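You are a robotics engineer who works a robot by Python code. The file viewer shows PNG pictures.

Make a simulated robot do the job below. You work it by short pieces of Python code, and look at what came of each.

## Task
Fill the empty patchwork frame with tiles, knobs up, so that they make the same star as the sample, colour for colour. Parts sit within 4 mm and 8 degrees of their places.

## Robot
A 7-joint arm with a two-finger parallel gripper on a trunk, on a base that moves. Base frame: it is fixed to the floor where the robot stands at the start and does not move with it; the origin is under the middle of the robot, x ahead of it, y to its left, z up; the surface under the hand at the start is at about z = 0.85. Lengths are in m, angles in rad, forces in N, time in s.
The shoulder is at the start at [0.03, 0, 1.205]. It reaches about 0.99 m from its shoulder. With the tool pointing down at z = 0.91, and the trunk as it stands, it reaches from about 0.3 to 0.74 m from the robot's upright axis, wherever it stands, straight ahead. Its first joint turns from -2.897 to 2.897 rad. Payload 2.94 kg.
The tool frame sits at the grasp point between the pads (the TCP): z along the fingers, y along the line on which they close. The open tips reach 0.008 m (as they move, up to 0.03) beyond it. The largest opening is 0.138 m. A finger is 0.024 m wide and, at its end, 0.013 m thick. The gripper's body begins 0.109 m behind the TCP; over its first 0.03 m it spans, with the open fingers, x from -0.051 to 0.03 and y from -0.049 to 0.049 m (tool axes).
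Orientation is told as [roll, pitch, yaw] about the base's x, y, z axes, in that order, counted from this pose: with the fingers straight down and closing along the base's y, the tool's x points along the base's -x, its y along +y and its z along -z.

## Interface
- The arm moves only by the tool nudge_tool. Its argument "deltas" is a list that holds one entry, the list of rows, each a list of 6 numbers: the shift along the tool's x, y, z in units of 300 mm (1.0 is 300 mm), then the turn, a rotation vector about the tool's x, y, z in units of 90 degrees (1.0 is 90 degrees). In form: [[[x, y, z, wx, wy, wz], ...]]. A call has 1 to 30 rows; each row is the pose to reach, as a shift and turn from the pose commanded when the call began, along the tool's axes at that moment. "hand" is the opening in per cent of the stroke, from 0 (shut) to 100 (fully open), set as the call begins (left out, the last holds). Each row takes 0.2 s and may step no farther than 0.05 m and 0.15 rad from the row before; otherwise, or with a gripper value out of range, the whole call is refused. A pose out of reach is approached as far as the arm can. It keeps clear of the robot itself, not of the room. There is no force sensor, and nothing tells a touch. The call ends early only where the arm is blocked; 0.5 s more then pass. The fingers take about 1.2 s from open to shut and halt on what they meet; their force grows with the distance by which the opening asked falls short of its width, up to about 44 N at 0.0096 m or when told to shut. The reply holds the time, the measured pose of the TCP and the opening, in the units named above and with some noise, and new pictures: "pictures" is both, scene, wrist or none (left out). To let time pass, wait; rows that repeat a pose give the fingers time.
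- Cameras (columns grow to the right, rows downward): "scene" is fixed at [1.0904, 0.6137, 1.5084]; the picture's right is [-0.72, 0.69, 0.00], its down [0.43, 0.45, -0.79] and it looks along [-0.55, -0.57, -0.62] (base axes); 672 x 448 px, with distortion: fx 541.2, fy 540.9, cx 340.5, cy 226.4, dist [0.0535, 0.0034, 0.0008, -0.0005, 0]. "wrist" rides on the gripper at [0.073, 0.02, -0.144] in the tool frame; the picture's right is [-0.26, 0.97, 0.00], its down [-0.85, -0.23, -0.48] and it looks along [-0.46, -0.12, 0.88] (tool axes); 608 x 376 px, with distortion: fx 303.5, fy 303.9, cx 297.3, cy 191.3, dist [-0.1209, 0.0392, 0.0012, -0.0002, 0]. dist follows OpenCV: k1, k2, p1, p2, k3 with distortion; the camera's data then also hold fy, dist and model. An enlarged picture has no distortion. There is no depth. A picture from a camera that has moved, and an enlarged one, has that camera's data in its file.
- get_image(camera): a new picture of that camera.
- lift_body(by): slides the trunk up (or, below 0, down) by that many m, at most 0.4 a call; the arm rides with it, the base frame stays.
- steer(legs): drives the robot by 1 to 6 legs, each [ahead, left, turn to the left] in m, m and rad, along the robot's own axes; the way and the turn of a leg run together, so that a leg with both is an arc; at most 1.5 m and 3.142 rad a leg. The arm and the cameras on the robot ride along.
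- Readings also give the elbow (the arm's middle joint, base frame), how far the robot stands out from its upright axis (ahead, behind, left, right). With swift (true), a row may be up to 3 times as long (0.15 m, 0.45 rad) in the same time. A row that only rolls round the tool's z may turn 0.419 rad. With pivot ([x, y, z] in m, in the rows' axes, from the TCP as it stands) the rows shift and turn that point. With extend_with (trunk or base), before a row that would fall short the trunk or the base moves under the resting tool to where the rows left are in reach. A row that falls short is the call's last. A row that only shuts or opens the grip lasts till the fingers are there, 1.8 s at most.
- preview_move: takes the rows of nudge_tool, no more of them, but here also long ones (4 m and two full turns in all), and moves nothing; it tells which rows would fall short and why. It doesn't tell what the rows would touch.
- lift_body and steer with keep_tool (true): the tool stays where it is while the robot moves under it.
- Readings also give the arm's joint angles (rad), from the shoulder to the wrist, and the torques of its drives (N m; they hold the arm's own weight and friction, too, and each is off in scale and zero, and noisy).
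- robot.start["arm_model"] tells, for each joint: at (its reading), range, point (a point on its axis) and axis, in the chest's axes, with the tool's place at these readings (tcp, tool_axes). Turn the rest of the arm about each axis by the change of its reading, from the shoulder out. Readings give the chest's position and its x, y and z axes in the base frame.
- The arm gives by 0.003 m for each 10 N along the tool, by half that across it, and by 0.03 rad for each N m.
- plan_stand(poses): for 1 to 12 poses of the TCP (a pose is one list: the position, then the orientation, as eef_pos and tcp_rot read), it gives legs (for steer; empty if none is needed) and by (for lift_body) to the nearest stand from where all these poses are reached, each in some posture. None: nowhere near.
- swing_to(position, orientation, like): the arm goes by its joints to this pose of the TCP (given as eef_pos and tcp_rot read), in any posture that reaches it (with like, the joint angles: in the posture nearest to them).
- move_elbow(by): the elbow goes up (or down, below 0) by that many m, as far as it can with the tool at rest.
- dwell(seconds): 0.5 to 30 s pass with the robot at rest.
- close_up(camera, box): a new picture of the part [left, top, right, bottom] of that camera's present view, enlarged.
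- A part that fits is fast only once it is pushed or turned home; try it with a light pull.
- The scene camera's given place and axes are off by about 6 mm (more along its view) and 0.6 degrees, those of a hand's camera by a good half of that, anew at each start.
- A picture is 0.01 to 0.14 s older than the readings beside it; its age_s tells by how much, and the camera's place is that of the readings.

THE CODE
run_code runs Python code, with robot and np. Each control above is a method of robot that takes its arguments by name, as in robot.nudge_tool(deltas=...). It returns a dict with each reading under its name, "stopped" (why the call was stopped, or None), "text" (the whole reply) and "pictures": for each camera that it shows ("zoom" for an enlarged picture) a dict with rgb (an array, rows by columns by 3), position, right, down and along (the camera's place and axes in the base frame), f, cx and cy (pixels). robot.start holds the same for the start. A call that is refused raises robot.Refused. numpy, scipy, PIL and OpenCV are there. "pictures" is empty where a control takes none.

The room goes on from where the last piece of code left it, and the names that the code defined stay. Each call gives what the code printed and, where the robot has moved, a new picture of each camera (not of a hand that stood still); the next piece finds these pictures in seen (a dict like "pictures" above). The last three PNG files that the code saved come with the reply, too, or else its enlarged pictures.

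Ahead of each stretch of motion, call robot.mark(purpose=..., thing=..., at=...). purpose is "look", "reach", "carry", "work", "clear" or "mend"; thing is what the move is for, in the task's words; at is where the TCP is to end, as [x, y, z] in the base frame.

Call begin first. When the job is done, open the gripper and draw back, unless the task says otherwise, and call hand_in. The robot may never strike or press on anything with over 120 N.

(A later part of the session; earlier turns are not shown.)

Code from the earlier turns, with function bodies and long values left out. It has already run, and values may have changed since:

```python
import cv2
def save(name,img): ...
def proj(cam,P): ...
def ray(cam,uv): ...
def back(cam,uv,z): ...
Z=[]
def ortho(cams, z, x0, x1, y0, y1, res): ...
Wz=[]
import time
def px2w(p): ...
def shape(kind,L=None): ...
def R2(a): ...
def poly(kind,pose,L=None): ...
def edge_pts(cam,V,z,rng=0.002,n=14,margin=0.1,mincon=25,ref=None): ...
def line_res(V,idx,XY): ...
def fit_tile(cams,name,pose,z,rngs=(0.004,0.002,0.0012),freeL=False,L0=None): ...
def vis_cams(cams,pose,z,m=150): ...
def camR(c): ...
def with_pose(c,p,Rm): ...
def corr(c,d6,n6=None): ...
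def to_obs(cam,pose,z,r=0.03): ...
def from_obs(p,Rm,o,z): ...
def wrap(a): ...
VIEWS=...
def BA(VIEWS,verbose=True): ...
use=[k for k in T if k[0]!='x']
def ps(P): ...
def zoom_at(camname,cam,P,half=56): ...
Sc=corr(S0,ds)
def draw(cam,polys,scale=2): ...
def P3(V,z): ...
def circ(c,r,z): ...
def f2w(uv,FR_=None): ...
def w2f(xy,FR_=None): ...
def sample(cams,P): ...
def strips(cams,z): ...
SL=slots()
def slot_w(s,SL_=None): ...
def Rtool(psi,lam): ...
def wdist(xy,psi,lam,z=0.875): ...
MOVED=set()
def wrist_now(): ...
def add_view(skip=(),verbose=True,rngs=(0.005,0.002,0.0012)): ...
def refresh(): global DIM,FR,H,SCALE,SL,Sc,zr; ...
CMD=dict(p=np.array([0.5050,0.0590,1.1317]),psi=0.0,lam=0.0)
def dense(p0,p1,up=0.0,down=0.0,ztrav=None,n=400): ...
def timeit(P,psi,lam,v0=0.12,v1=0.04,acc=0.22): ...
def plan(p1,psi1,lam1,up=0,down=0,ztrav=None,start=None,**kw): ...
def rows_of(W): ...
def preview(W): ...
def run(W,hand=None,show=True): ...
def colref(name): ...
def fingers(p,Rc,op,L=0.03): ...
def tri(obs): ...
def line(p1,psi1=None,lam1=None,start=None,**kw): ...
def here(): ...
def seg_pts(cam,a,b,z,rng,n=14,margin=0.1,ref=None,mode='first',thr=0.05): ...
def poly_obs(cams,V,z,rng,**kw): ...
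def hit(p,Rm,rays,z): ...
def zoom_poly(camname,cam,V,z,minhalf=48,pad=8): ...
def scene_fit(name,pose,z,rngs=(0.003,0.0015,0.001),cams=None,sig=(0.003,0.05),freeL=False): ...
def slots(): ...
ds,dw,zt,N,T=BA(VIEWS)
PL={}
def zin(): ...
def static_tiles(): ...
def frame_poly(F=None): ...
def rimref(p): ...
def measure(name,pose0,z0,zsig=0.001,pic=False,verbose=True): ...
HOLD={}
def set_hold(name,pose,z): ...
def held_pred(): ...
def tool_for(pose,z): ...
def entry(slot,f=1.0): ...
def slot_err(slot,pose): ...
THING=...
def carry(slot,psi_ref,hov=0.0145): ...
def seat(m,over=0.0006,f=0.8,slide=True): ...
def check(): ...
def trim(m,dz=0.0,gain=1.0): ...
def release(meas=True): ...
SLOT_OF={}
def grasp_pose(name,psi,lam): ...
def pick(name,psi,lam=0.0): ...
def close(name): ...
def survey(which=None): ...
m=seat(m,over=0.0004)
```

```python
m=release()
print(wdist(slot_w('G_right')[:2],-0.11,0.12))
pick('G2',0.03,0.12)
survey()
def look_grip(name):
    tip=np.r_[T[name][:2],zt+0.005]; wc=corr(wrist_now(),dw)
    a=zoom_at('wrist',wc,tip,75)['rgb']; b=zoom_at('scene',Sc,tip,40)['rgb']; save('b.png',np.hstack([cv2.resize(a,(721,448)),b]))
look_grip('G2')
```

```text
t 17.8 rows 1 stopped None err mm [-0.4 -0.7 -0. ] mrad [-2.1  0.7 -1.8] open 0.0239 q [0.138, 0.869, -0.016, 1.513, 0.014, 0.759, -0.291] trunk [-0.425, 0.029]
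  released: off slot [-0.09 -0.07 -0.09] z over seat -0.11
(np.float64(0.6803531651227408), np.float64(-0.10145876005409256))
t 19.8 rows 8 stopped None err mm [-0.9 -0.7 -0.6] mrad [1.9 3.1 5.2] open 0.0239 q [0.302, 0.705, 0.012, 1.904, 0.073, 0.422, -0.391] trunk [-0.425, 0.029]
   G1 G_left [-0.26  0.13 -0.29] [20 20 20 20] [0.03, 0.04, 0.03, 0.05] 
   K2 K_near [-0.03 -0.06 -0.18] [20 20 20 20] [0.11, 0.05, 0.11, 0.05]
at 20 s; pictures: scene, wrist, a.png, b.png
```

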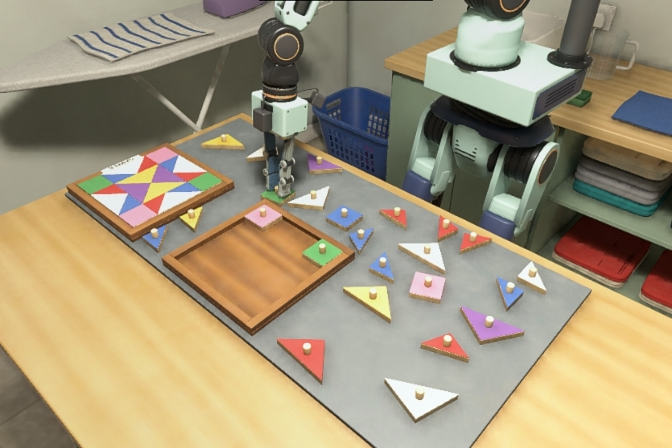

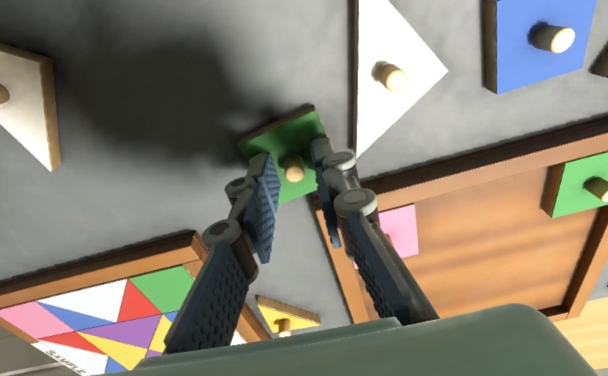

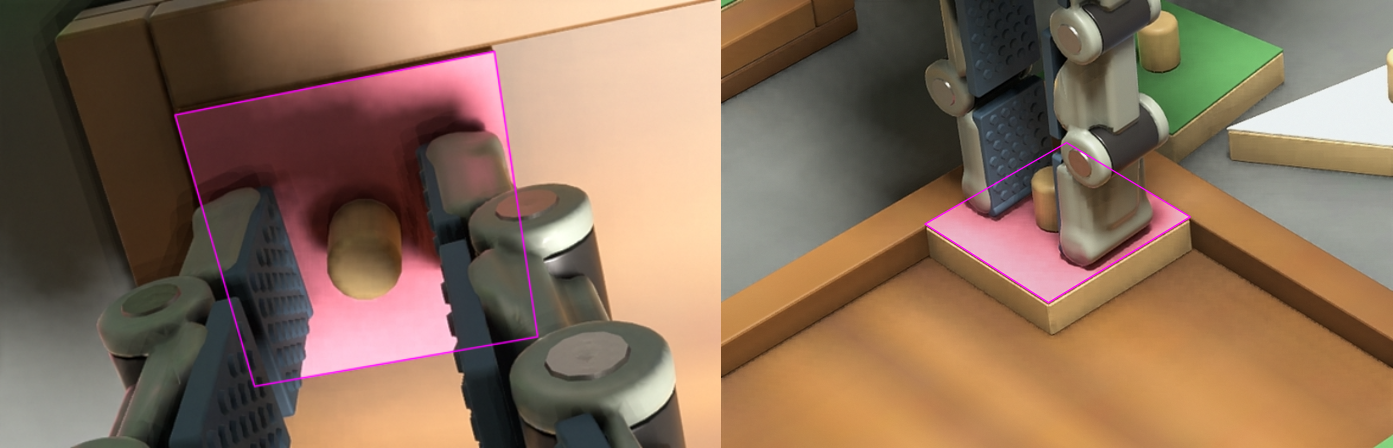

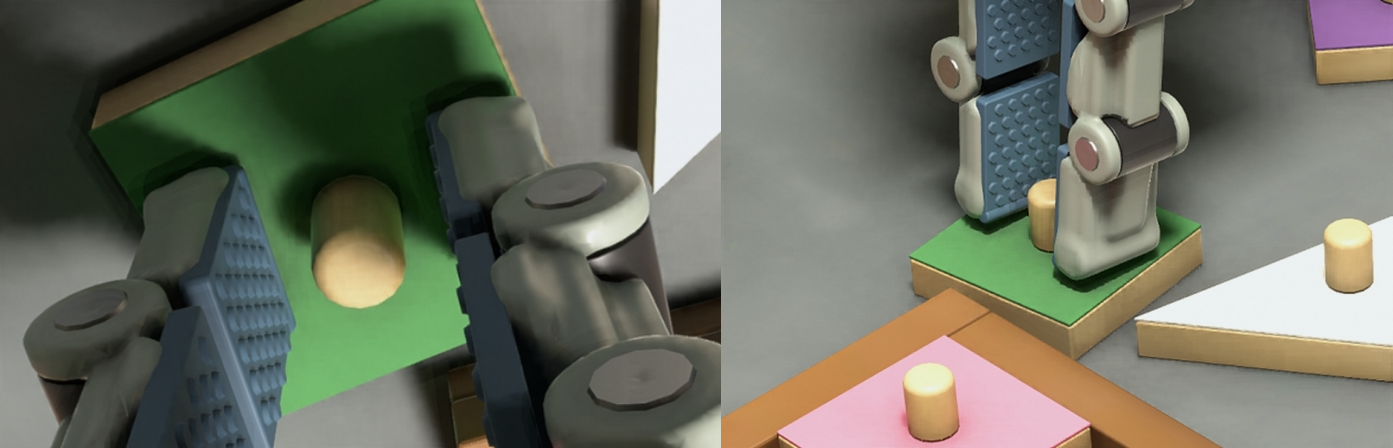

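```python
m=close('G2')
m=carry('G_right',-0.11)
```

```text
t 20.6 rows 1 stopped None err mm [-1.  -0.6 -0.7] mrad [-0.1  3.   5. ] open 0.012 q [0.302, 0.705, 0.012, 1.904, 0.073, 0.422, -0.391] trunk [-0.425, 0.029]
  meas d(x,y,th,z) [-0.06  0.43 -0.96 -0.07] sd [0.08 0.09 3.19 0.08] cam [ 0.2  0.5 -0.8  0.3  1.3  0.7]
  wrist [(15, -0.01), (24, 0.14), (10, -0.01), (5, 0.23)] scene [(24, 0.02), (8, 0.05), (12, 0.02), (24, 0.04)] static [28, 23, 27, 10, 20, 24, 43]
  hold [2.14 0.23] -32.03 incam [ -1.9  -18.17 190.8 ]
t 23.5 rows 12 stopped None err mm [-0.1  0.3  0.3] mrad [2.2 1.8 1.6] open 0.012 q [0.075, 1.189, -0.066, 0.81, 0.075, 1.028, -0.028] trunk [-0.425, 0.029]
  meas d(x,y,th,z) [-0.18 -0.01 -0.61 -0.89] sd [0.08 0.17 3.39 0.15] cam [-0.9  1.3  0.1 -0.4  0.  -0.1]
  wrist [(15, -0.02), (24, -0.08), (9, 0.39), (5, 0.31)] scene [(24, 0.08), (14, 0.03), (9, 0.08), (24, -0.01)] static [27, 28, 43]
  off slot (mm,mm,deg) [-1.98  1.8  -0.03] z over seat 13.61 incam [ -1.67 -18.37 191.06]
at 23 s; pictures: scene, wrist, a.png
```

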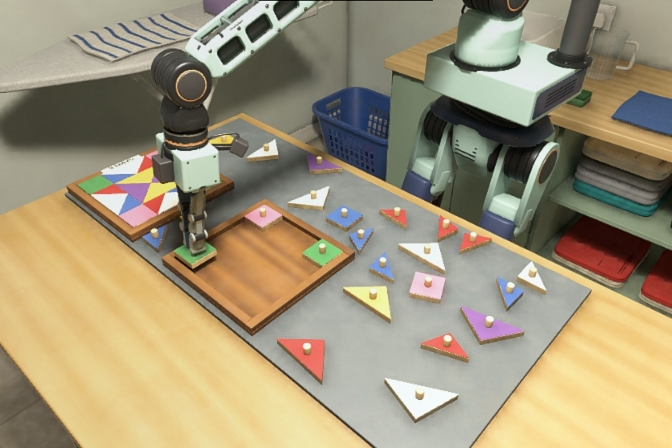

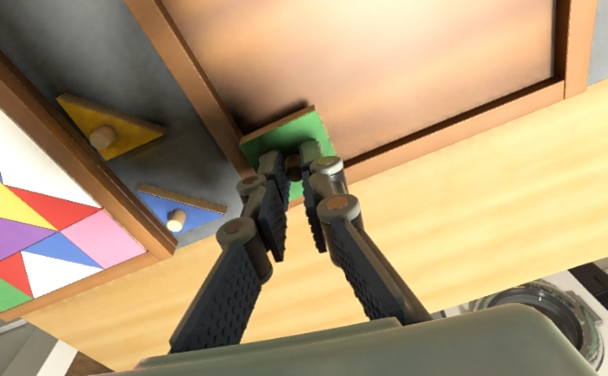

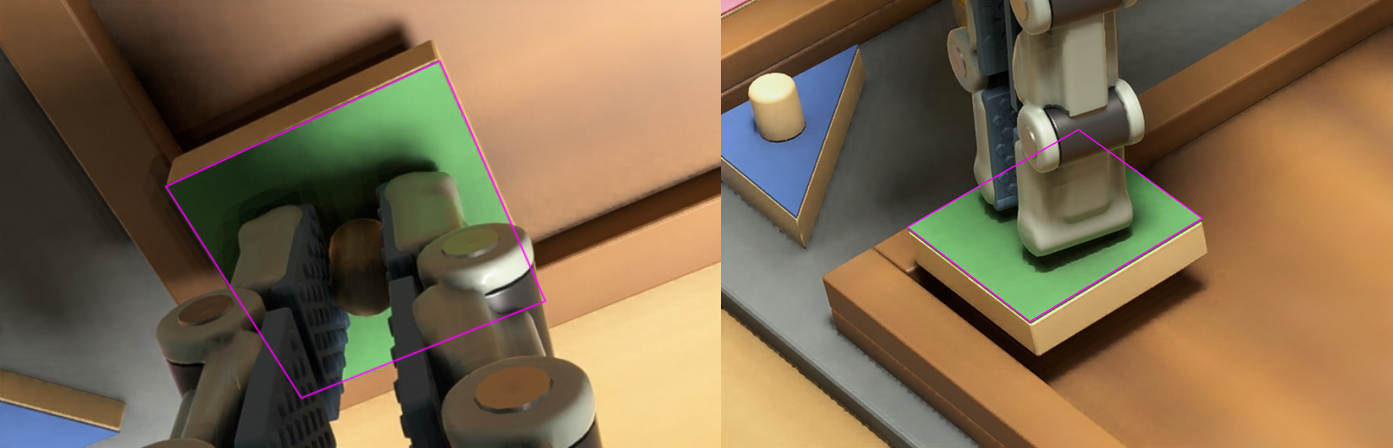

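```python
m=seat(m,over=0.0004)
```

```text
t 24.5 rows 4 stopped None err mm [-0.   0.4 -0.4] mrad [1.4 3.9 2.9] open 0.012 q [0.079, 1.218, -0.066, 0.785, 0.075, 1.021, -0.03] trunk [-0.425, 0.029]
  meas d(x,y,th,z) [-0.31  0.5   0.51  0.99] sd [0.08 0.16 3.29 0.14] cam [-0.7  0.   1.2 -1.   0.1  0.5]
  wrist [(15, 0.01), (24, -0.07), (9, 0.16), (5, 0.07)] scene [(24, 0.07), (14, 0.04), (9, 0.07), (24, -0.01)] static [28, 24, 35]
  off slot (mm,mm,deg) [-0.28  0.52  0.03] z over seat 1.39 incam [ -1.69 -18.15 190.48]
at 25 s; pictures: scene, wrist, a.png
```

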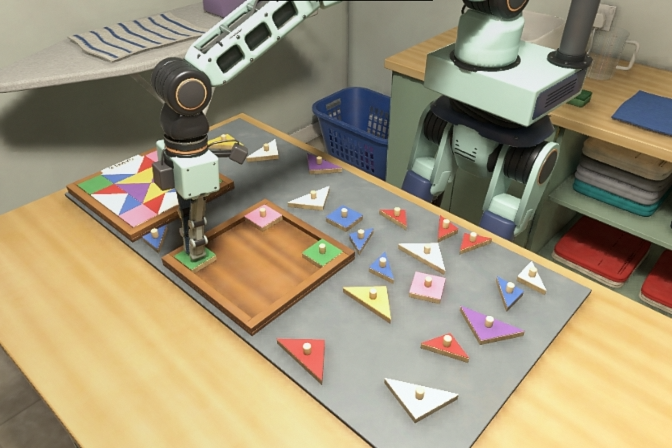

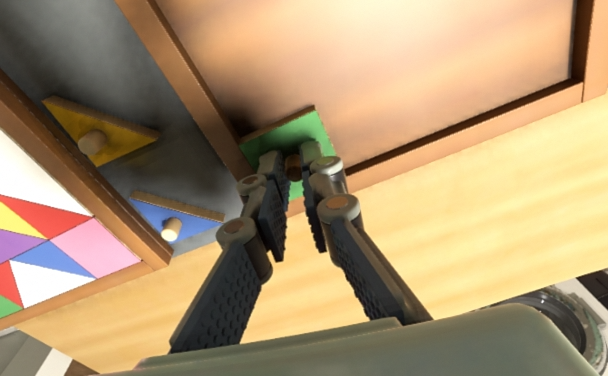

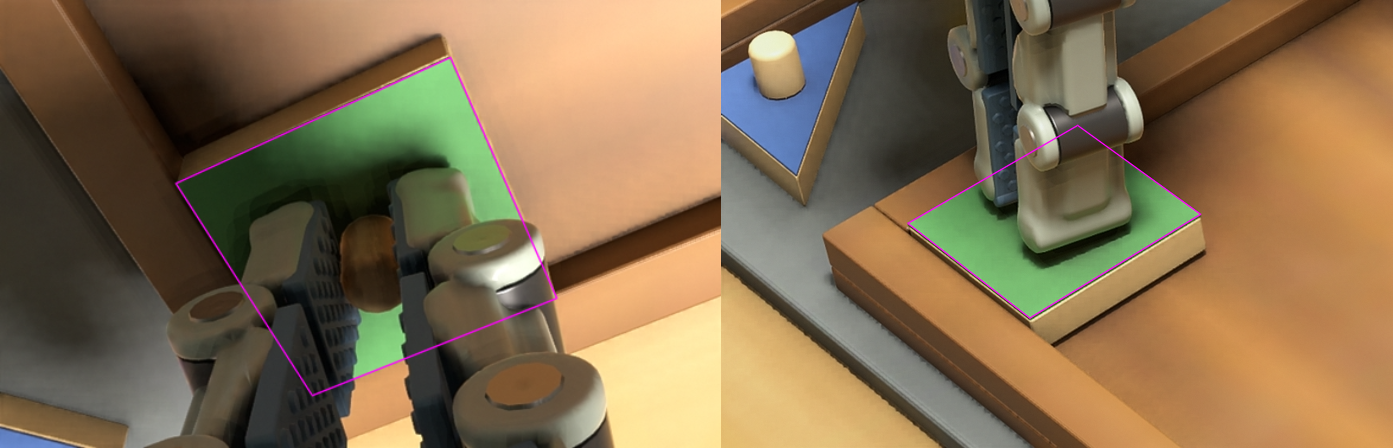

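```python
m=trim(m,dz=-0.001)
```

```text
t 25.0 rows 1 stopped None err mm [0.7 0.8 0.1] mrad [2.4 3.8 3.5] open 0.012 q [0.079, 1.223, -0.066, 0.778, 0.075, 1.025, -0.03] trunk [-0.425, 0.029]
  meas d(x,y,th,z) [ 0.12 -0.26  1.7  -0.38] sd [0.08 0.16 3.29 0.14] cam [-0.4  1.2  0.2 -0.1 -0.2  0.7]
  wrist [(15, 0.03), (24, -0.06), (9, 0.13), (5, 0.02)] scene [(24, 0.06), (14, 0.06), (9, 0.05), (24, 0.02)] static [28, 25, 35]
  off slot (mm,mm,deg) [ 0.11 -0.27  0.1 ] z over seat 0.01 incam [ -1.71 -18.2  190.75]
at 25 s; pictures: scene, wrist, a.png
```

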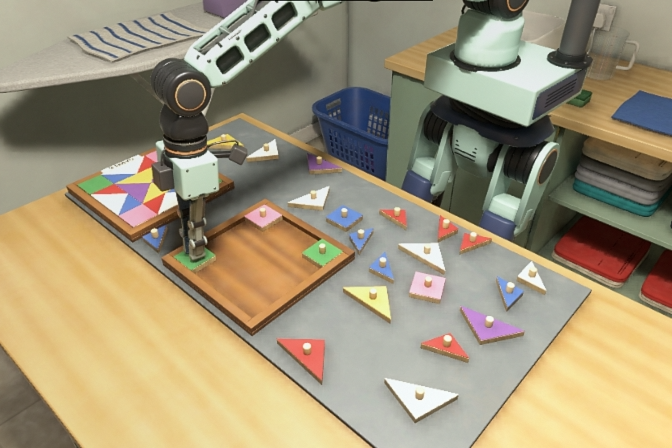

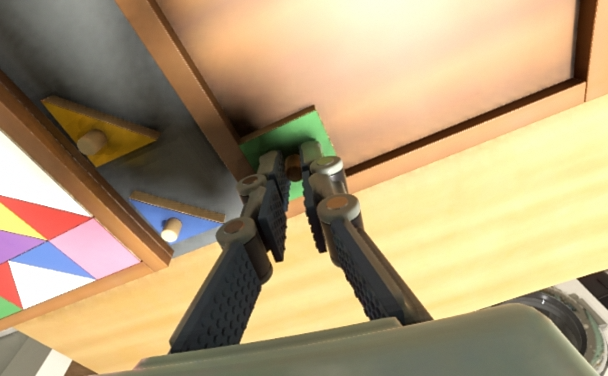

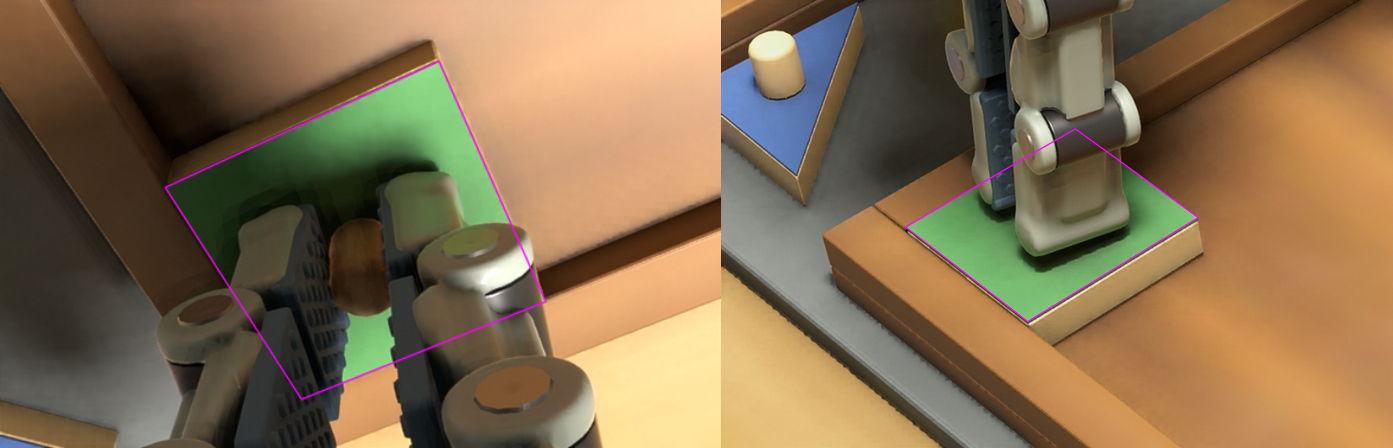

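```python
m=release()
print(wdist(slot_w('K_far')[:2],0.02,0.1))
pick('K1',0.45,0.10)
survey()
m=close('K1')
m=carry('K_far',0.02)
```

```text
t 25.8 rows 1 stopped None err mm [0.7 0.8 0.1] mrad [1.4 3.9 3.4] open 0.0237 q [0.079, 1.223, -0.066, 0.778, 0.075, 1.025, -0.03] trunk [-0.425, 0.029]
  released: off slot [ 0.17 -0.18  0.11] z over seat -0.14
(np.float64(0.6774927107549893), np.float64(0.12286485475560109))
t 29.2 rows 15 stopped None err mm [ 0.4 -0.3 -0. ] mrad [ 1.8 -1.4 -0.9] open 0.0237 q [-0.48, 0.766, 0.012, 1.766, -0.021, 0.508, 0.058] trunk [-0.425, 0.029]
   G1 G_left [-0.25  0.12 -0.29] [20 20 20 20] [0.03, 0.04, 0.03, 0.05] 
   K2 K_near [-0.03 -0.06 -0.18] [20 20 20 20] [0.11, 0.05, 0.11, 0.05] 
   G2 G_right [ 0.23 -0.02  0.06] [20 20 20 20] [0.07, 0.02, 0.07, 0.02] 
t 30.0 rows 1 stopped None err mm [ 0.3 -0.4 -0.2] mrad [ 0.9 -1.8 -2. ] open 0.0119 q [-0.48, 0.766, 0.012, 1.768, -0.021, 0.506, 0.058] trunk [-0.425, 0.029]
  meas d(x,y,th,z) [-0.14  0.19 -1.49  0.06] sd [0.07 0.07 3.41 0.09] cam [ 0.2 -0.1  0.9  0.2  1.5  0.6]
  wrist [(12, 0.03), (24, 0.09), (9, 0.16), (5, 0.2)] scene [(16, 0.07), (7, 0.21), (24, 0.04), (24, 0.04)] static [9, 30, 5, 30, 15, 28, 18, 34, 44]
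  hold [1.68 0.03] -31.86 incam [ -2.01 -18.94 190.16]
t 33.0 rows 13 stopped None err mm [ 0.3 -0.8  0.7] mrad [-2.   1.  -0.3] open 0.0119 q [-0.148, 1.173, -0.073, 0.836, 0.066, 1.035, 0.068] trunk [-0.425, 0.029]
  meas d(x,y,th,z) [-0.77 -0.85  3.53  0.28] sd [0.07 0.11 3.4  0.12] cam [ 0.4  0.9  0.  -1.3 -0.4 -0.4]
  wrist [(14, -0.03), (24, -0.02), (8, 0.14), (5, 0.03)] scene [(24, 0.1), (11, 0.09), (8, 0.27), (24, 0.01)] static [30, 40, 16, 37]
  off slot (mm,mm,deg) [-2.62 -2.6   0.2 ] z over seat 14.78 incam [ -2.01 -18.81 189.79]
at 33 s; pictures: scene, wrist, a.png
```

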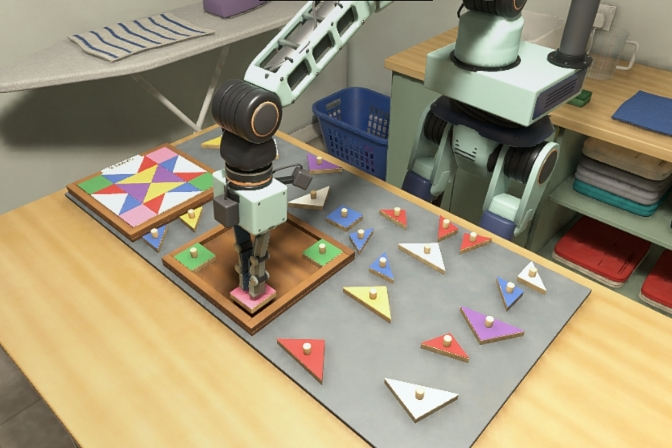

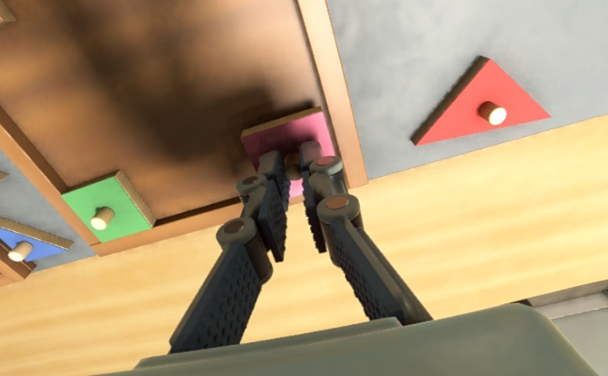

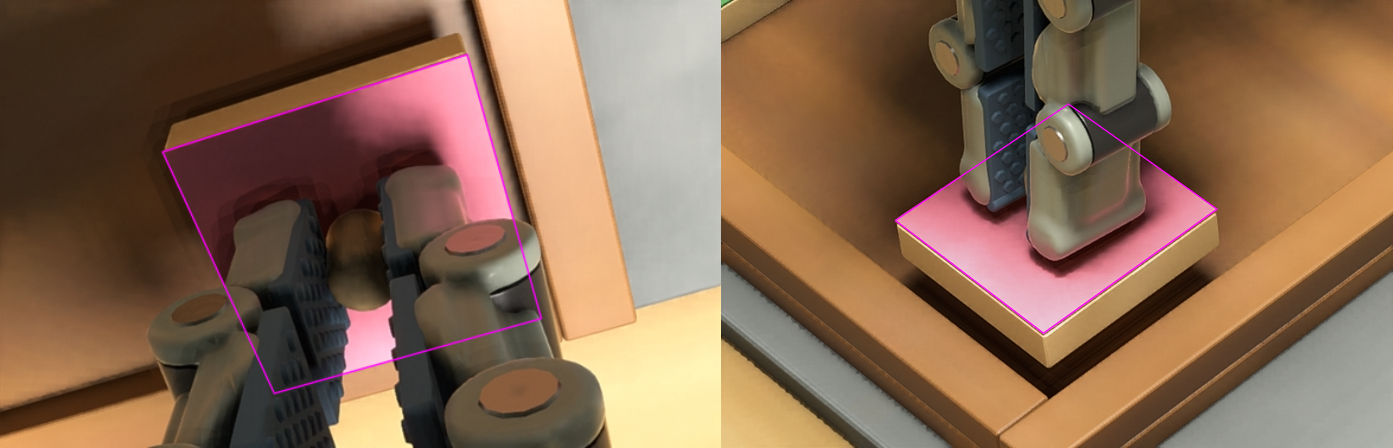

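```python
m=seat(m,over=0.0003)
```

```text
t 34.2 rows 4 stopped None err mm [ 0.1 -1.4 -0.5] mrad [-2.   1.   3.2] open 0.0119 q [-0.152, 1.206, -0.073, 0.812, 0.066, 1.026, 0.072] trunk [-0.425, 0.029]
  meas d(x,y,th,z) [-0.38  0.14  2.1   0.07] sd [0.07 0.11 3.52 0.12] cam [-0.5  0.2  1.1  0.6  0.5 -0. ]
  wrist [(14, 0.06), (21, 0.01), (5, 0.12), (5, -0.01)] scene [(24, 0.02), (11, 0.07), (8, 0.32), (24, 0.05)] static [30, 40, 10, 32]
  off slot (mm,mm,deg) [-0.37  0.17  0.12] z over seat 0.37 incam [ -2.05 -18.81 189.83]
at 34 s; pictures: scene, wrist, a.png
```

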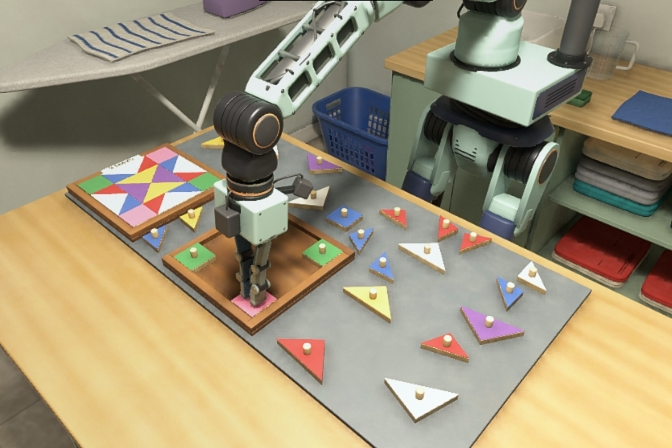

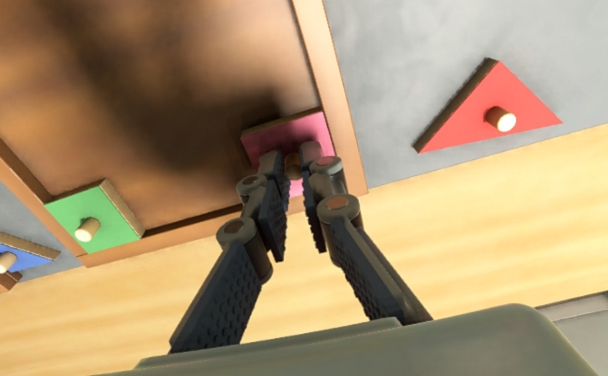

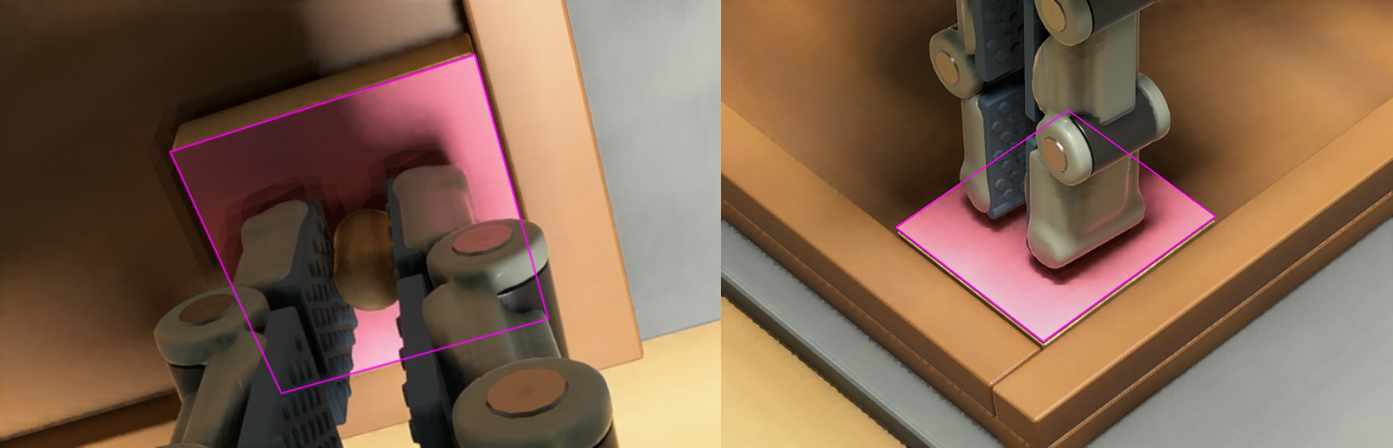

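```python
import itertools, random
SH=np.array([0.0704,0.001,1.2045])
PS=np.arange(-2.4,2.41,0.1); LS=np.array(sorted(np.arange(-0.26,0.261,0.02),key=abs))
rest=[k for k in use if k[0] in 'WBRPY']
OPT={}
for k in rest:
    for s in SL:
        if s[0]!=k[0]: continue
        sw=slot_w(s); opts=[]
        for d in (wrap(sw[2]-T[k][2]),wrap(sw[2]-T[k][2])-2*np.pi*np.sign(wrap(sw[2]-T[k][2]))):
            if abs(d)>3.6: continue
            for pg in PS:
                for l in LS:
                    a,az1=wdist(T[k][:2],pg,l); b,az2=wdist(sw[:2],pg+d,l)
                    if max(a,b)<0.682 and min(a,b)>0.34:
                        if abs(az1-pg)<2.3 and abs(az2-pg-d)<2.3:
                            opts.append((pg,pg+d,l,max(np.linalg.norm(sw[:2]-T[k][:2])/0.046,abs(d)/0.142)+12*abs(l)+0.5*(abs(pg)+abs(pg+d))))
                        break
        if opts: OPT[k,s]=np.array(opts)
SW={s:slot_w(s) for s in SL}
def cost(seq,ret=False):
    pos=CMD['p'][:2]; ps_=np.array([CMD['psi']]); c=np.zeros(1); bp=[]
    for k,s in seq:
        if (k,s) not in OPT: return 1e9
        o=OPT[k,s]; dpsi=np.abs(o[:,0][:,None]-ps_[None]); M=c[None]+np.maximum(np.linalg.norm(T[k][:2]-pos)/0.046,dpsi/0.142)+0.7*dpsi
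        bp.append(M.argmin(1)); c=M.min(1)+o[:,3]; ps_=o[:,1]; pos=SW[s][:2]
    if not ret: return c.min()
    j=c.argmin(); out=[]
    for (k,s),b in zip(seq[::-1],bp[::-1]): out.append((k,s,*OPT[k,s][j,:3])); j=b[j]
    return out[::-1]
def valid(seq):
    sl=[s for k,s in seq]
    if any(s[0] not in 'PY' for s in sl[12:]): return False
    return all(sl.index('W_'+s[2:])<i for i,s in enumerate(sl) if s[0] in 'BR')
seq=[('W1','W_near'),('W2','W_right'),('W4','W_far'),('W3','W_left'),('B4','B_far'),('B3','B_near'),('B2','B_left'),('B1','B_right'),('R1','R_far'),('R2','R_left'),('R3','R_near'),('R4','R_right'),('Y2','Y_left'),('Y1','Y_right'),('P1','P_far'),('P2','P_near')]
random.seed(1); cur=cost(seq); best=(cur,list(seq)); print(cur)
for it in range(12000):
    q=list(seq); i,j=random.sample(range(15),2); u=random.random()
    if u<0.35: q[i],q[j]=q[j],q[i]
    elif u<0.65: q.insert(j,q.pop(i))
    else:
        j=random.choice([x for x in range(15) if q[x][0][0]==q[i][0][0]])
        if i==j: continue
        q[i],q[j]=(q[j][0],q[i][1]),(q[i][0],q[j][1])
    if not valid(q): continue
    c=cost(q)
    if c<cur+2.0*(1-it/12000)*-np.log(random.random()):
        seq,cur=q,c
        if c<best[0]: best=(c,list(q))
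print(best[0]); PLAN=cost(best[1],True)
for p in PLAN: print(p[0],p[1],np.round(p[2:],2))
```

```text
270.9372482738345
265.08439746624055
W1 W_near [ 0.1  -0.39  0.24]
W2 W_right [-0.4  -0.19 -0.  ]
W4 W_far [-1.1   0.33  0.12]
W3 W_left [-0.7   0.89 -0.  ]
B4 B_far [0.   0.04 0.06]
B1 B_right [-0.1   1.37 -0.  ]
R3 R_near [ 1.3  -0.03 -0.  ]
B2 B_left [ 0.   -1.11 -0.  ]
R2 R_left [-1.1   0.04 -0.  ]
R1 R_far [-0.4   0.03  0.08]
B3 B_near [-0.1  -0.08  0.24]
R4 R_right [-0.1 -0.8 -0. ]
Y2 Y_left [-0.9  0.  -0. ]
P1 P_far [-1.1   1.83 -0.  ]
Y1 Y_right [ 1.6   0.04 -0.  ]
P2 P_near [ 0.   -0.08 -0.  ]
at 34 s; pictures: none, as the robot has not moved
```

```python
Zc=[corr(c,ds) for c in Z]; Wc=[corr(c,dw,N[0]) for c in Wz]
ims=[]
for z in (zt+0.0065,zt+0.014):
    row=[]
    for cams in (Zc,Wc):
        im=ortho(cams,z,0.74,0.86,-0.26,-0.12,0.0002)
        V=poly('S',T['B3']); px=np.c_[(-0.12-V[:,1])/0.0002,(0.86-V[:,0])/0.0002]
        cv2.polylines(im,[np.round(px).astype(np.int32)],True,(255,0,0),1); c=px.mean(0); cv2.circle(im,(int(c[0]),int(c[1])),30,(255,0,0),1)
        row.append(im[:480])
    ims.append(np.hstack(row))
save('a.png',np.vstack(ims)); print(T['B3'],c)
```

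```text
[ 0.80042974 -0.17805842 -0.73530842] [290.29211349 297.85127941]
at 34 s; pictures: a.png
```

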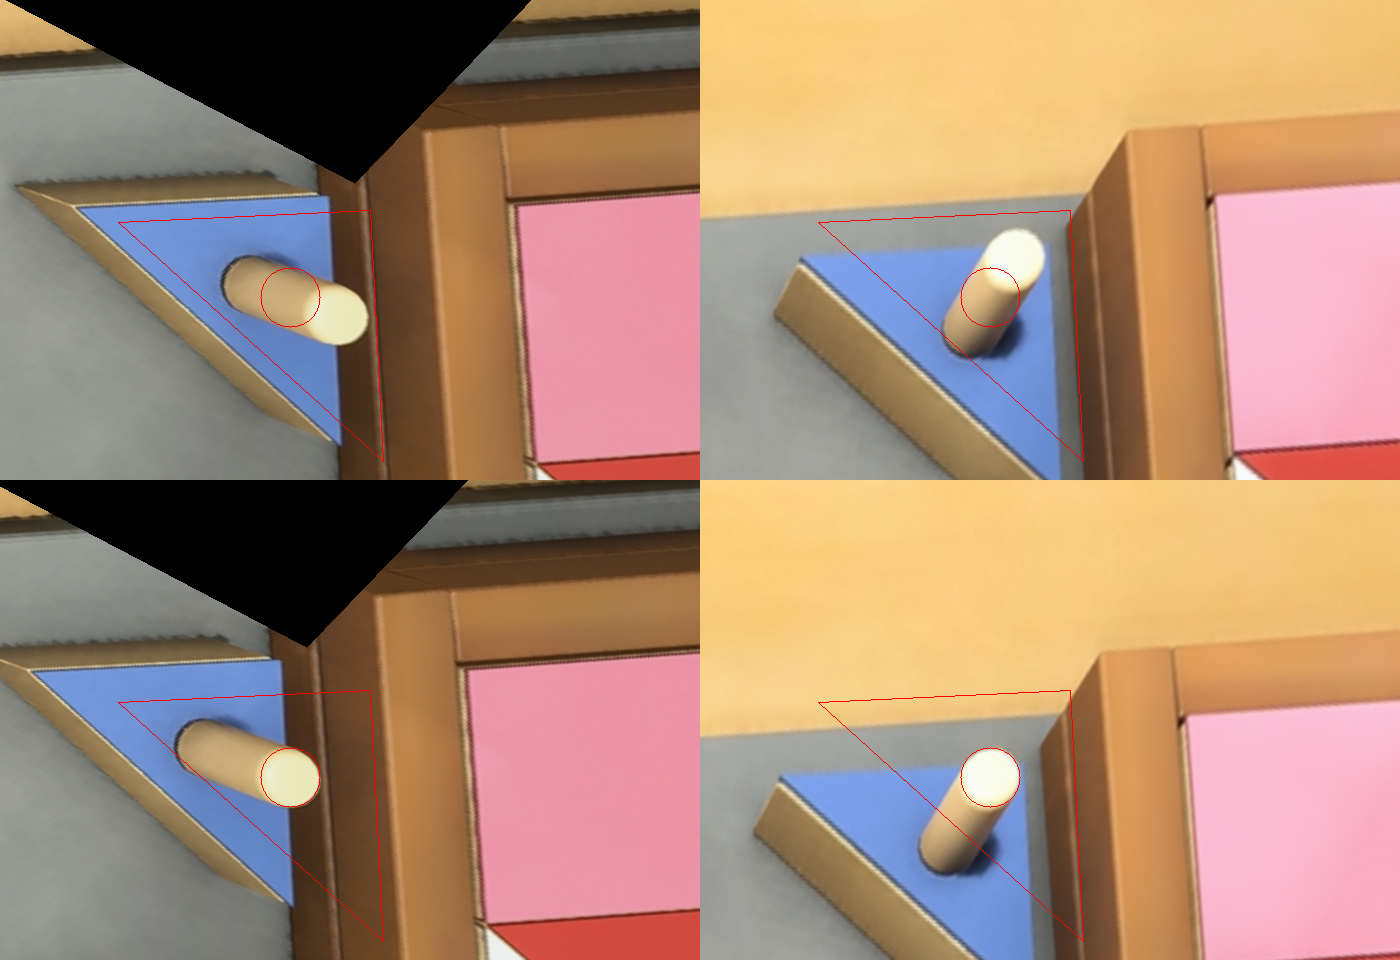

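```python
m=release()
print(wdist(T['W1'][:2],0.3,0.22))
pick('W1',0.3,0.22)
survey()
look_grip('W1')
```

```text
t 34.8 rows 1 stopped None err mm [ 0.1 -1.5 -0.4] mrad [-2.9 -2.1 -1.9] open 0.0235 q [-0.152, 1.206, -0.075, 0.812, 0.066, 1.026, 0.079] trunk [-0.425, 0.029]
  released: off slot [-0.24  0.24 -0.01] z over seat -0.01
(np.float64(0.6812761834042897), np.float64(0.5484963270092712))
t 37.9 rows 13 stopped None err mm [-0.1 -0.6 -0.3] mrad [ 4.3 -0.8 -1.1] open 0.0235 q [-0.565, 1.244, -0.049, 0.77, -0.007, 0.911, 0.26] trunk [-0.425, 0.029]
   G1 G_left [-0.25  0.12 -0.29] [20 20 20 20] [0.03, 0.04, 0.03, 0.05] 
   K2 K_near [-0.03 -0.06 -0.18] [20 20 20 20] [0.11, 0.05, 0.11, 0.05] 
   G2 G_right [ 0.23 -0.02  0.06] [20 20 20 20] [0.07, 0.02, 0.07, 0.02] 
   K1 K_far [-0.23  0.2   0.02] [20 20 20 20] [0.07, 0.03, 0.07, 0.03]
at 38 s; pictures: scene, wrist, a.png, b.png
```

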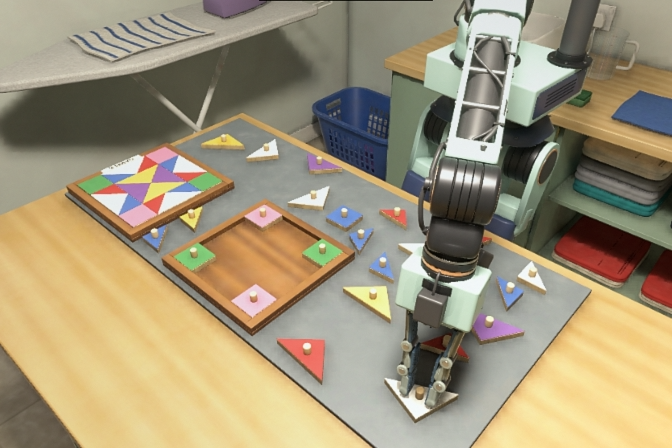

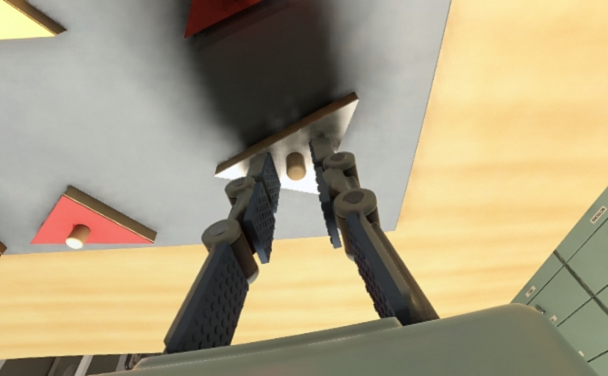

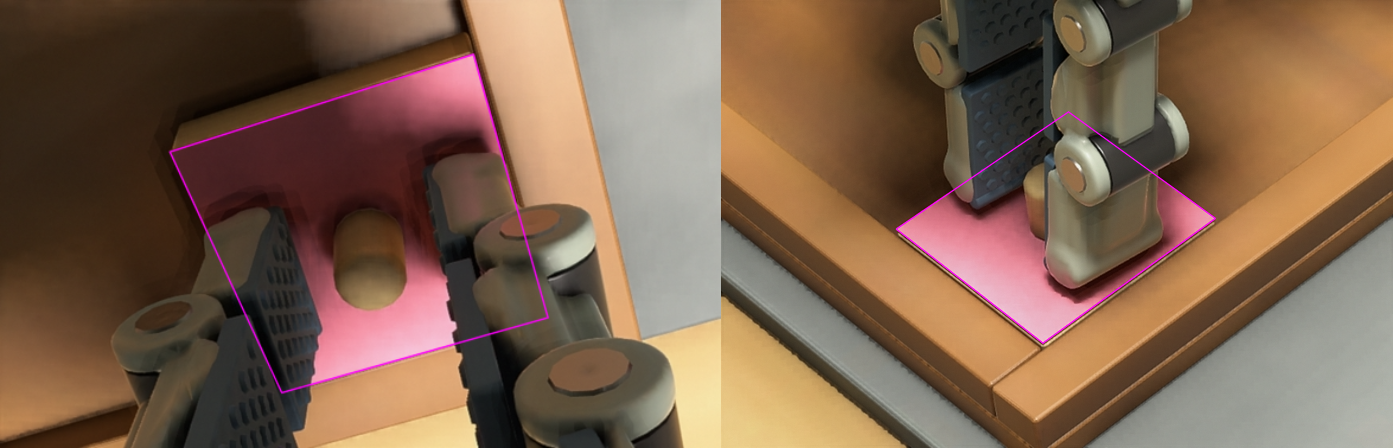

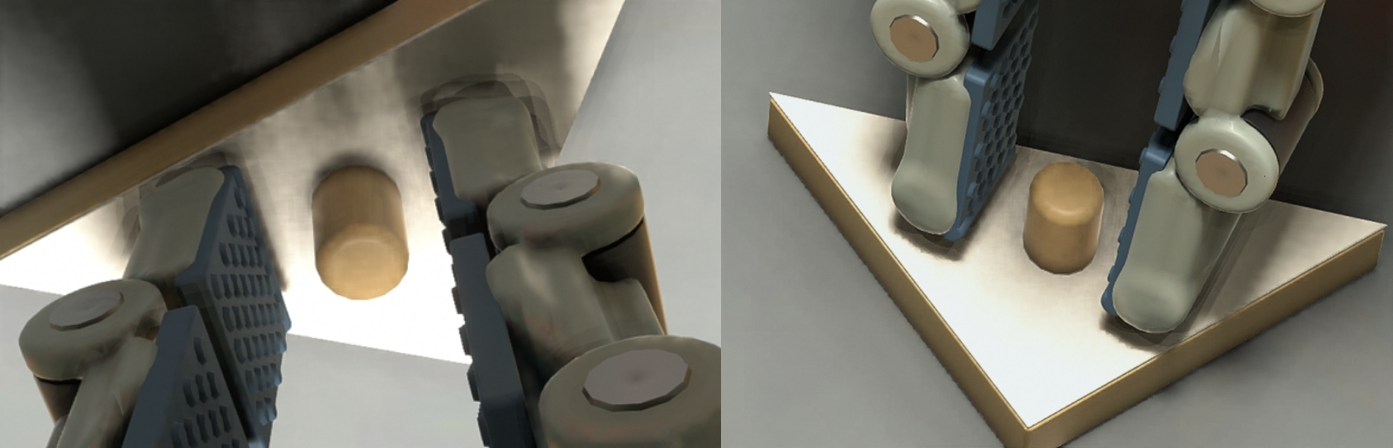

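```python
_colref=colref
def colref(name):
    c=name[1] if name[0]=='x' else name[0]
    if c=='W': return lambda p: min(p)>45 and max(p)<1.42*min(p) and p[0]>0.9*p[2]
    return _colref(name)
m=close('W1')
m=carry('W_near',0.3-0.49)
```

```text
t 38.6 rows 1 stopped None err mm [-0.1 -0.6 -0.2] mrad [ 4.3 -0.8 -1.1] open 0.012 q [-0.565, 1.244, -0.049, 0.771, -0.007, 0.911, 0.26] trunk [-0.425, 0.029]
  meas d(x,y,th,z) [ 0.18 -0.71 -1.41  0.  ] sd [0.1  0.1  2.02 0.13] cam [-0.3  0.1  0.9  0.   0.2  0.4]
  wrist [(14, -0.01), (21, 0.07), (10, 0.08)] scene [(24, 0.05), (14, 0.11), (24, 0.02)] static [7, 28]
  hold [ 4.45 -0.93] -32.74 incam [ -2.24 -19.77 190.62]
t 41.9 rows 15 stopped None err mm [-0.  -0.2 -0.4] mrad [-2.9  5.6  2.7] open 0.012 q [-0.11, 0.696, -0.12, 1.845, 0.077, 0.394, 0.14] trunk [-0.425, 0.029]
  meas d(x,y,th,z) [ 0.49  1.05  9.48 -0.36] sd [0.07 0.11 2.37 0.09] cam [ 0.2  0.8  0.5  1.4  0.5 -0.3]
  wrist [(15, -0.02), (15, 0.03), (9, 0.36)] scene [(24, 0.03), (0, None), (24, -0.01)] static [28, 40, 15, 34, 37, 15, 10, 3, 75]
  off slot (mm,mm,deg) [2.36 1.01 0.54] z over seat 14.14 incam [ -2.02 -19.97 191.12]
at 42 s; pictures: scene, wrist, a.png
```

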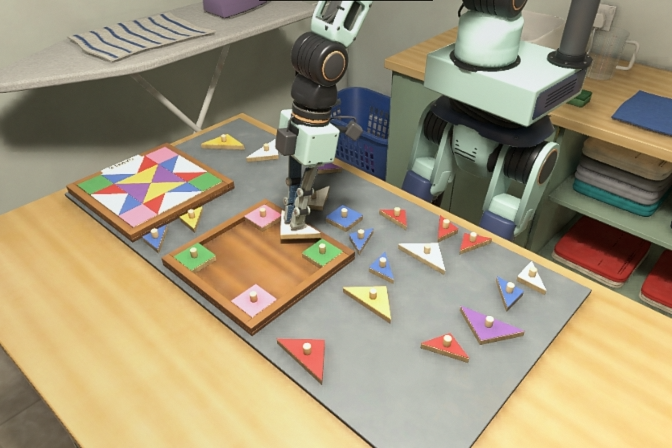

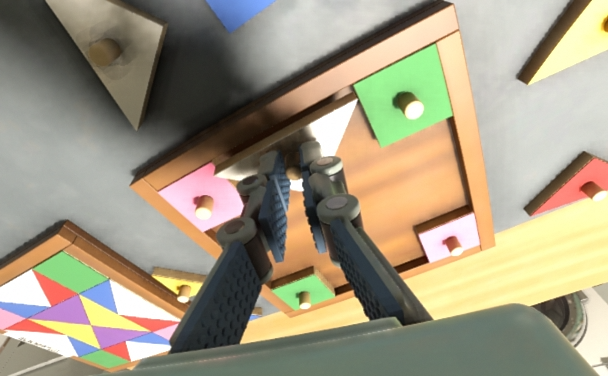

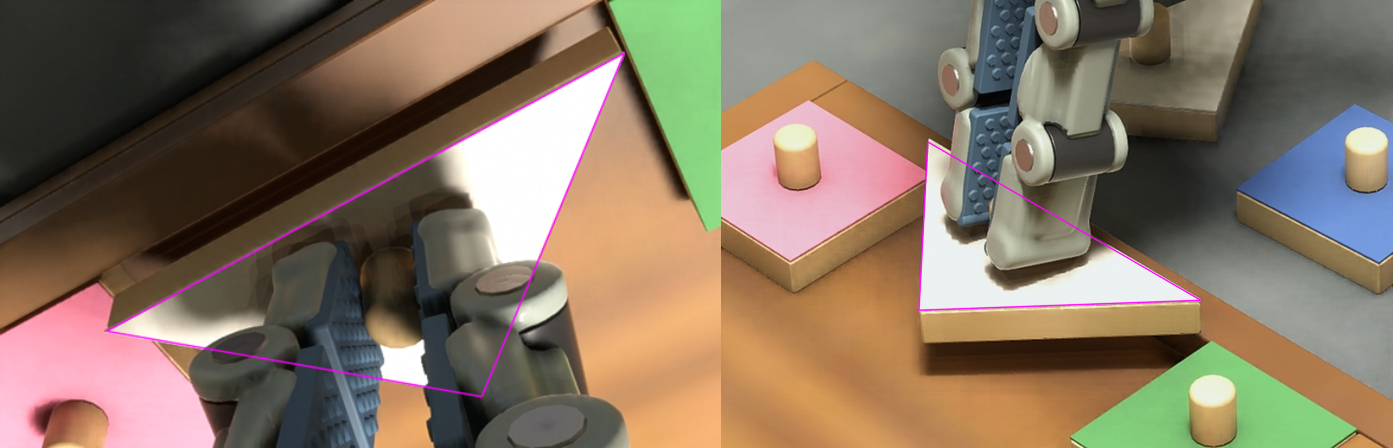

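```python
m=seat(m,over=0.0003,f=0.9)
```

```text
t 43.0 rows 4 stopped None err mm [ 0.3 -1.3 -0.3] mrad [-0.8  1.2 -1.1] open 0.012 q [-0.105, 0.721, -0.117, 1.855, 0.086, 0.356, 0.145] trunk [-0.425, 0.029]
  meas d(x,y,th,z) [ 0.24 -0.09 -5.62  0.32] sd [0.07 0.11 2.53 0.09] cam [-0.1  1.2  0.8 -1.3  1.5 -0.4]
  wrist [(15, 0.03), (12, 0.1), (9, 0.21)] scene [(24, 0.06), (7, 0.35), (24, 0.02)] static [29, 40, 20, 37, 36, 12, 1, 16, 81]
  off slot (mm,mm,deg) [ 0.23 -0.1  -0.32] z over seat 0.62 incam [ -2.1  -19.92 190.9 ]
at 43 s; pictures: scene, wrist, a.png
```

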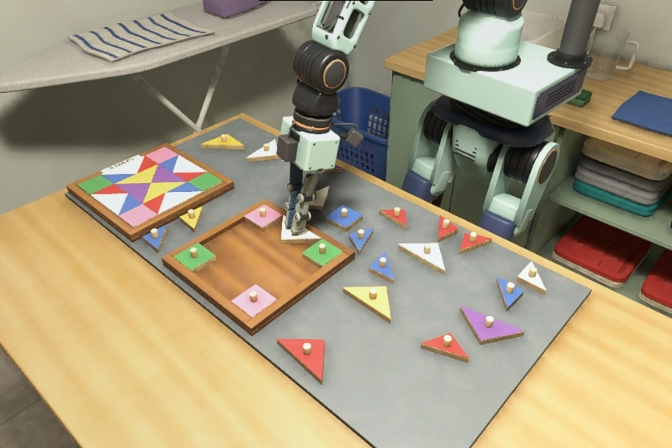

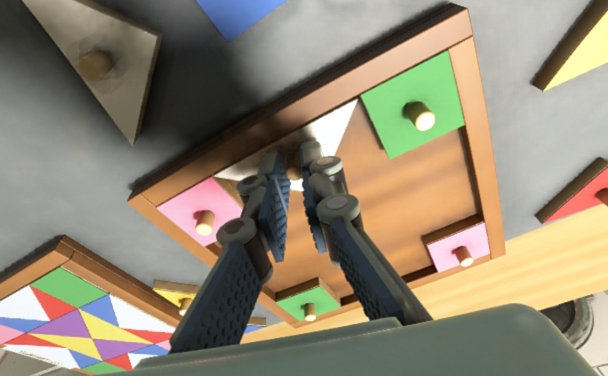

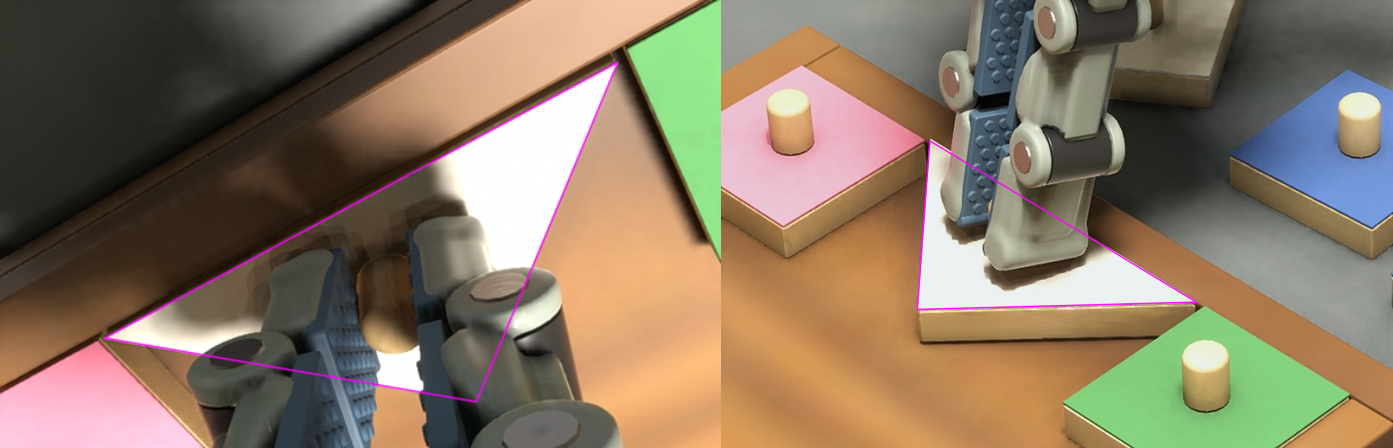

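```python
def nxt(name,slot,pg,lam,show=None):
    pick(name,pg,lam); survey(show)
    m=close(name); d=wrap(slot_w(slot)[2]-T[name][2]); return carry(slot,pg+d)
m=release()
m=nxt('W2','W_right',-0.45,0.0)
```

```text
t 43.6 rows 1 stopped None err mm [ 0.2 -1.3 -0.5] mrad [-0.6  2.2 -1.1] open 0.0235 q [-0.105, 0.721, -0.115, 1.855, 0.086, 0.356, 0.145] trunk [-0.425, 0.029]
  released: off slot [ 0.25 -0.05 -0.39] z over seat -0.16
t 45.8 rows 9 stopped None err mm [-1.1 -0.8 -0.3] mrad [ 1.8 -3.1  0. ] open 0.0235 q [0.051, 0.675, -0.129, 1.981, 0.178, 0.494, 0.143] trunk [-0.425, 0.029]
   G1 G_left [-0.25  0.12 -0.29] [20 20 20 20] [0.03, 0.04, 0.03, 0.04] 
   K2 K_near [-0.03 -0.06 -0.18] [20 20 20 20] [0.11, 0.05, 0.11, 0.05] 
   G2 G_right [ 0.23 -0.02  0.05] [20 20 20 20] [0.07, 0.02, 0.07, 0.02] 
   K1 K_far [-0.23  0.2   0.02] [20 20 20 20] [0.07, 0.03, 0.07, 0.03] 
   W1 W_near [ 0.31  0.09 -0.4 ] [20 13 20] [0.06, 0.23, 0.05] 
t 46.6 rows 1 stopped None err mm [-1.1 -0.8 -0.5] mrad [ 1.8 -3.1  0. ] open 0.0121 q [0.051, 0.675, -0.129, 1.981, 0.178, 0.492, 0.141] trunk [-0.425, 0.029]
  meas d(x,y,th,z) [-0.01  0.35  2.85 -0.08] sd [0.13 0.14 2.68 0.13] cam [ 0.   0.2  0.7 -0.5  0.7 -0.4]
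  wrist [(24, 0.15), (10, 0.2), (5, 0.19)] scene [(24, -0.0), (3, 0.12), (24, 0.07)] static [36, 20, 18, 28, 17, 31, 25, 34]
  hold [-0.76  0.11] -30.8 incam [ -1.59 -17.05 189.32]
t 49.3 rows 11 stopped None err mm [0.7 1.2 0.8] mrad [ 1.2  0.7 -0.8] open 0.0121 q [0.082, 1.049, -0.099, 1.093, 0.105, 1.007, 0.051] trunk [-0.425, 0.029]
  meas d(x,y,th,z) [-0.02 -0.2  -0.   -0.77] sd [0.13 0.19 2.32 0.19] cam [0.7 1.6 0.5 2.1 0.7 1.3]
  wrist [(24, 0.09), (14, -0.02), (1, -0.05)] scene [(24, -0.06), (0, None), (24, 0.02)] static [25, 14, 24, 11, 40, 42]
  off slot (mm,mm,deg) [-0.04  1.61 -0.  ] z over seat 13.73 incam [ -2.4  -17.57 190.37]
at 49 s; pictures: scene, wrist, a.png
```

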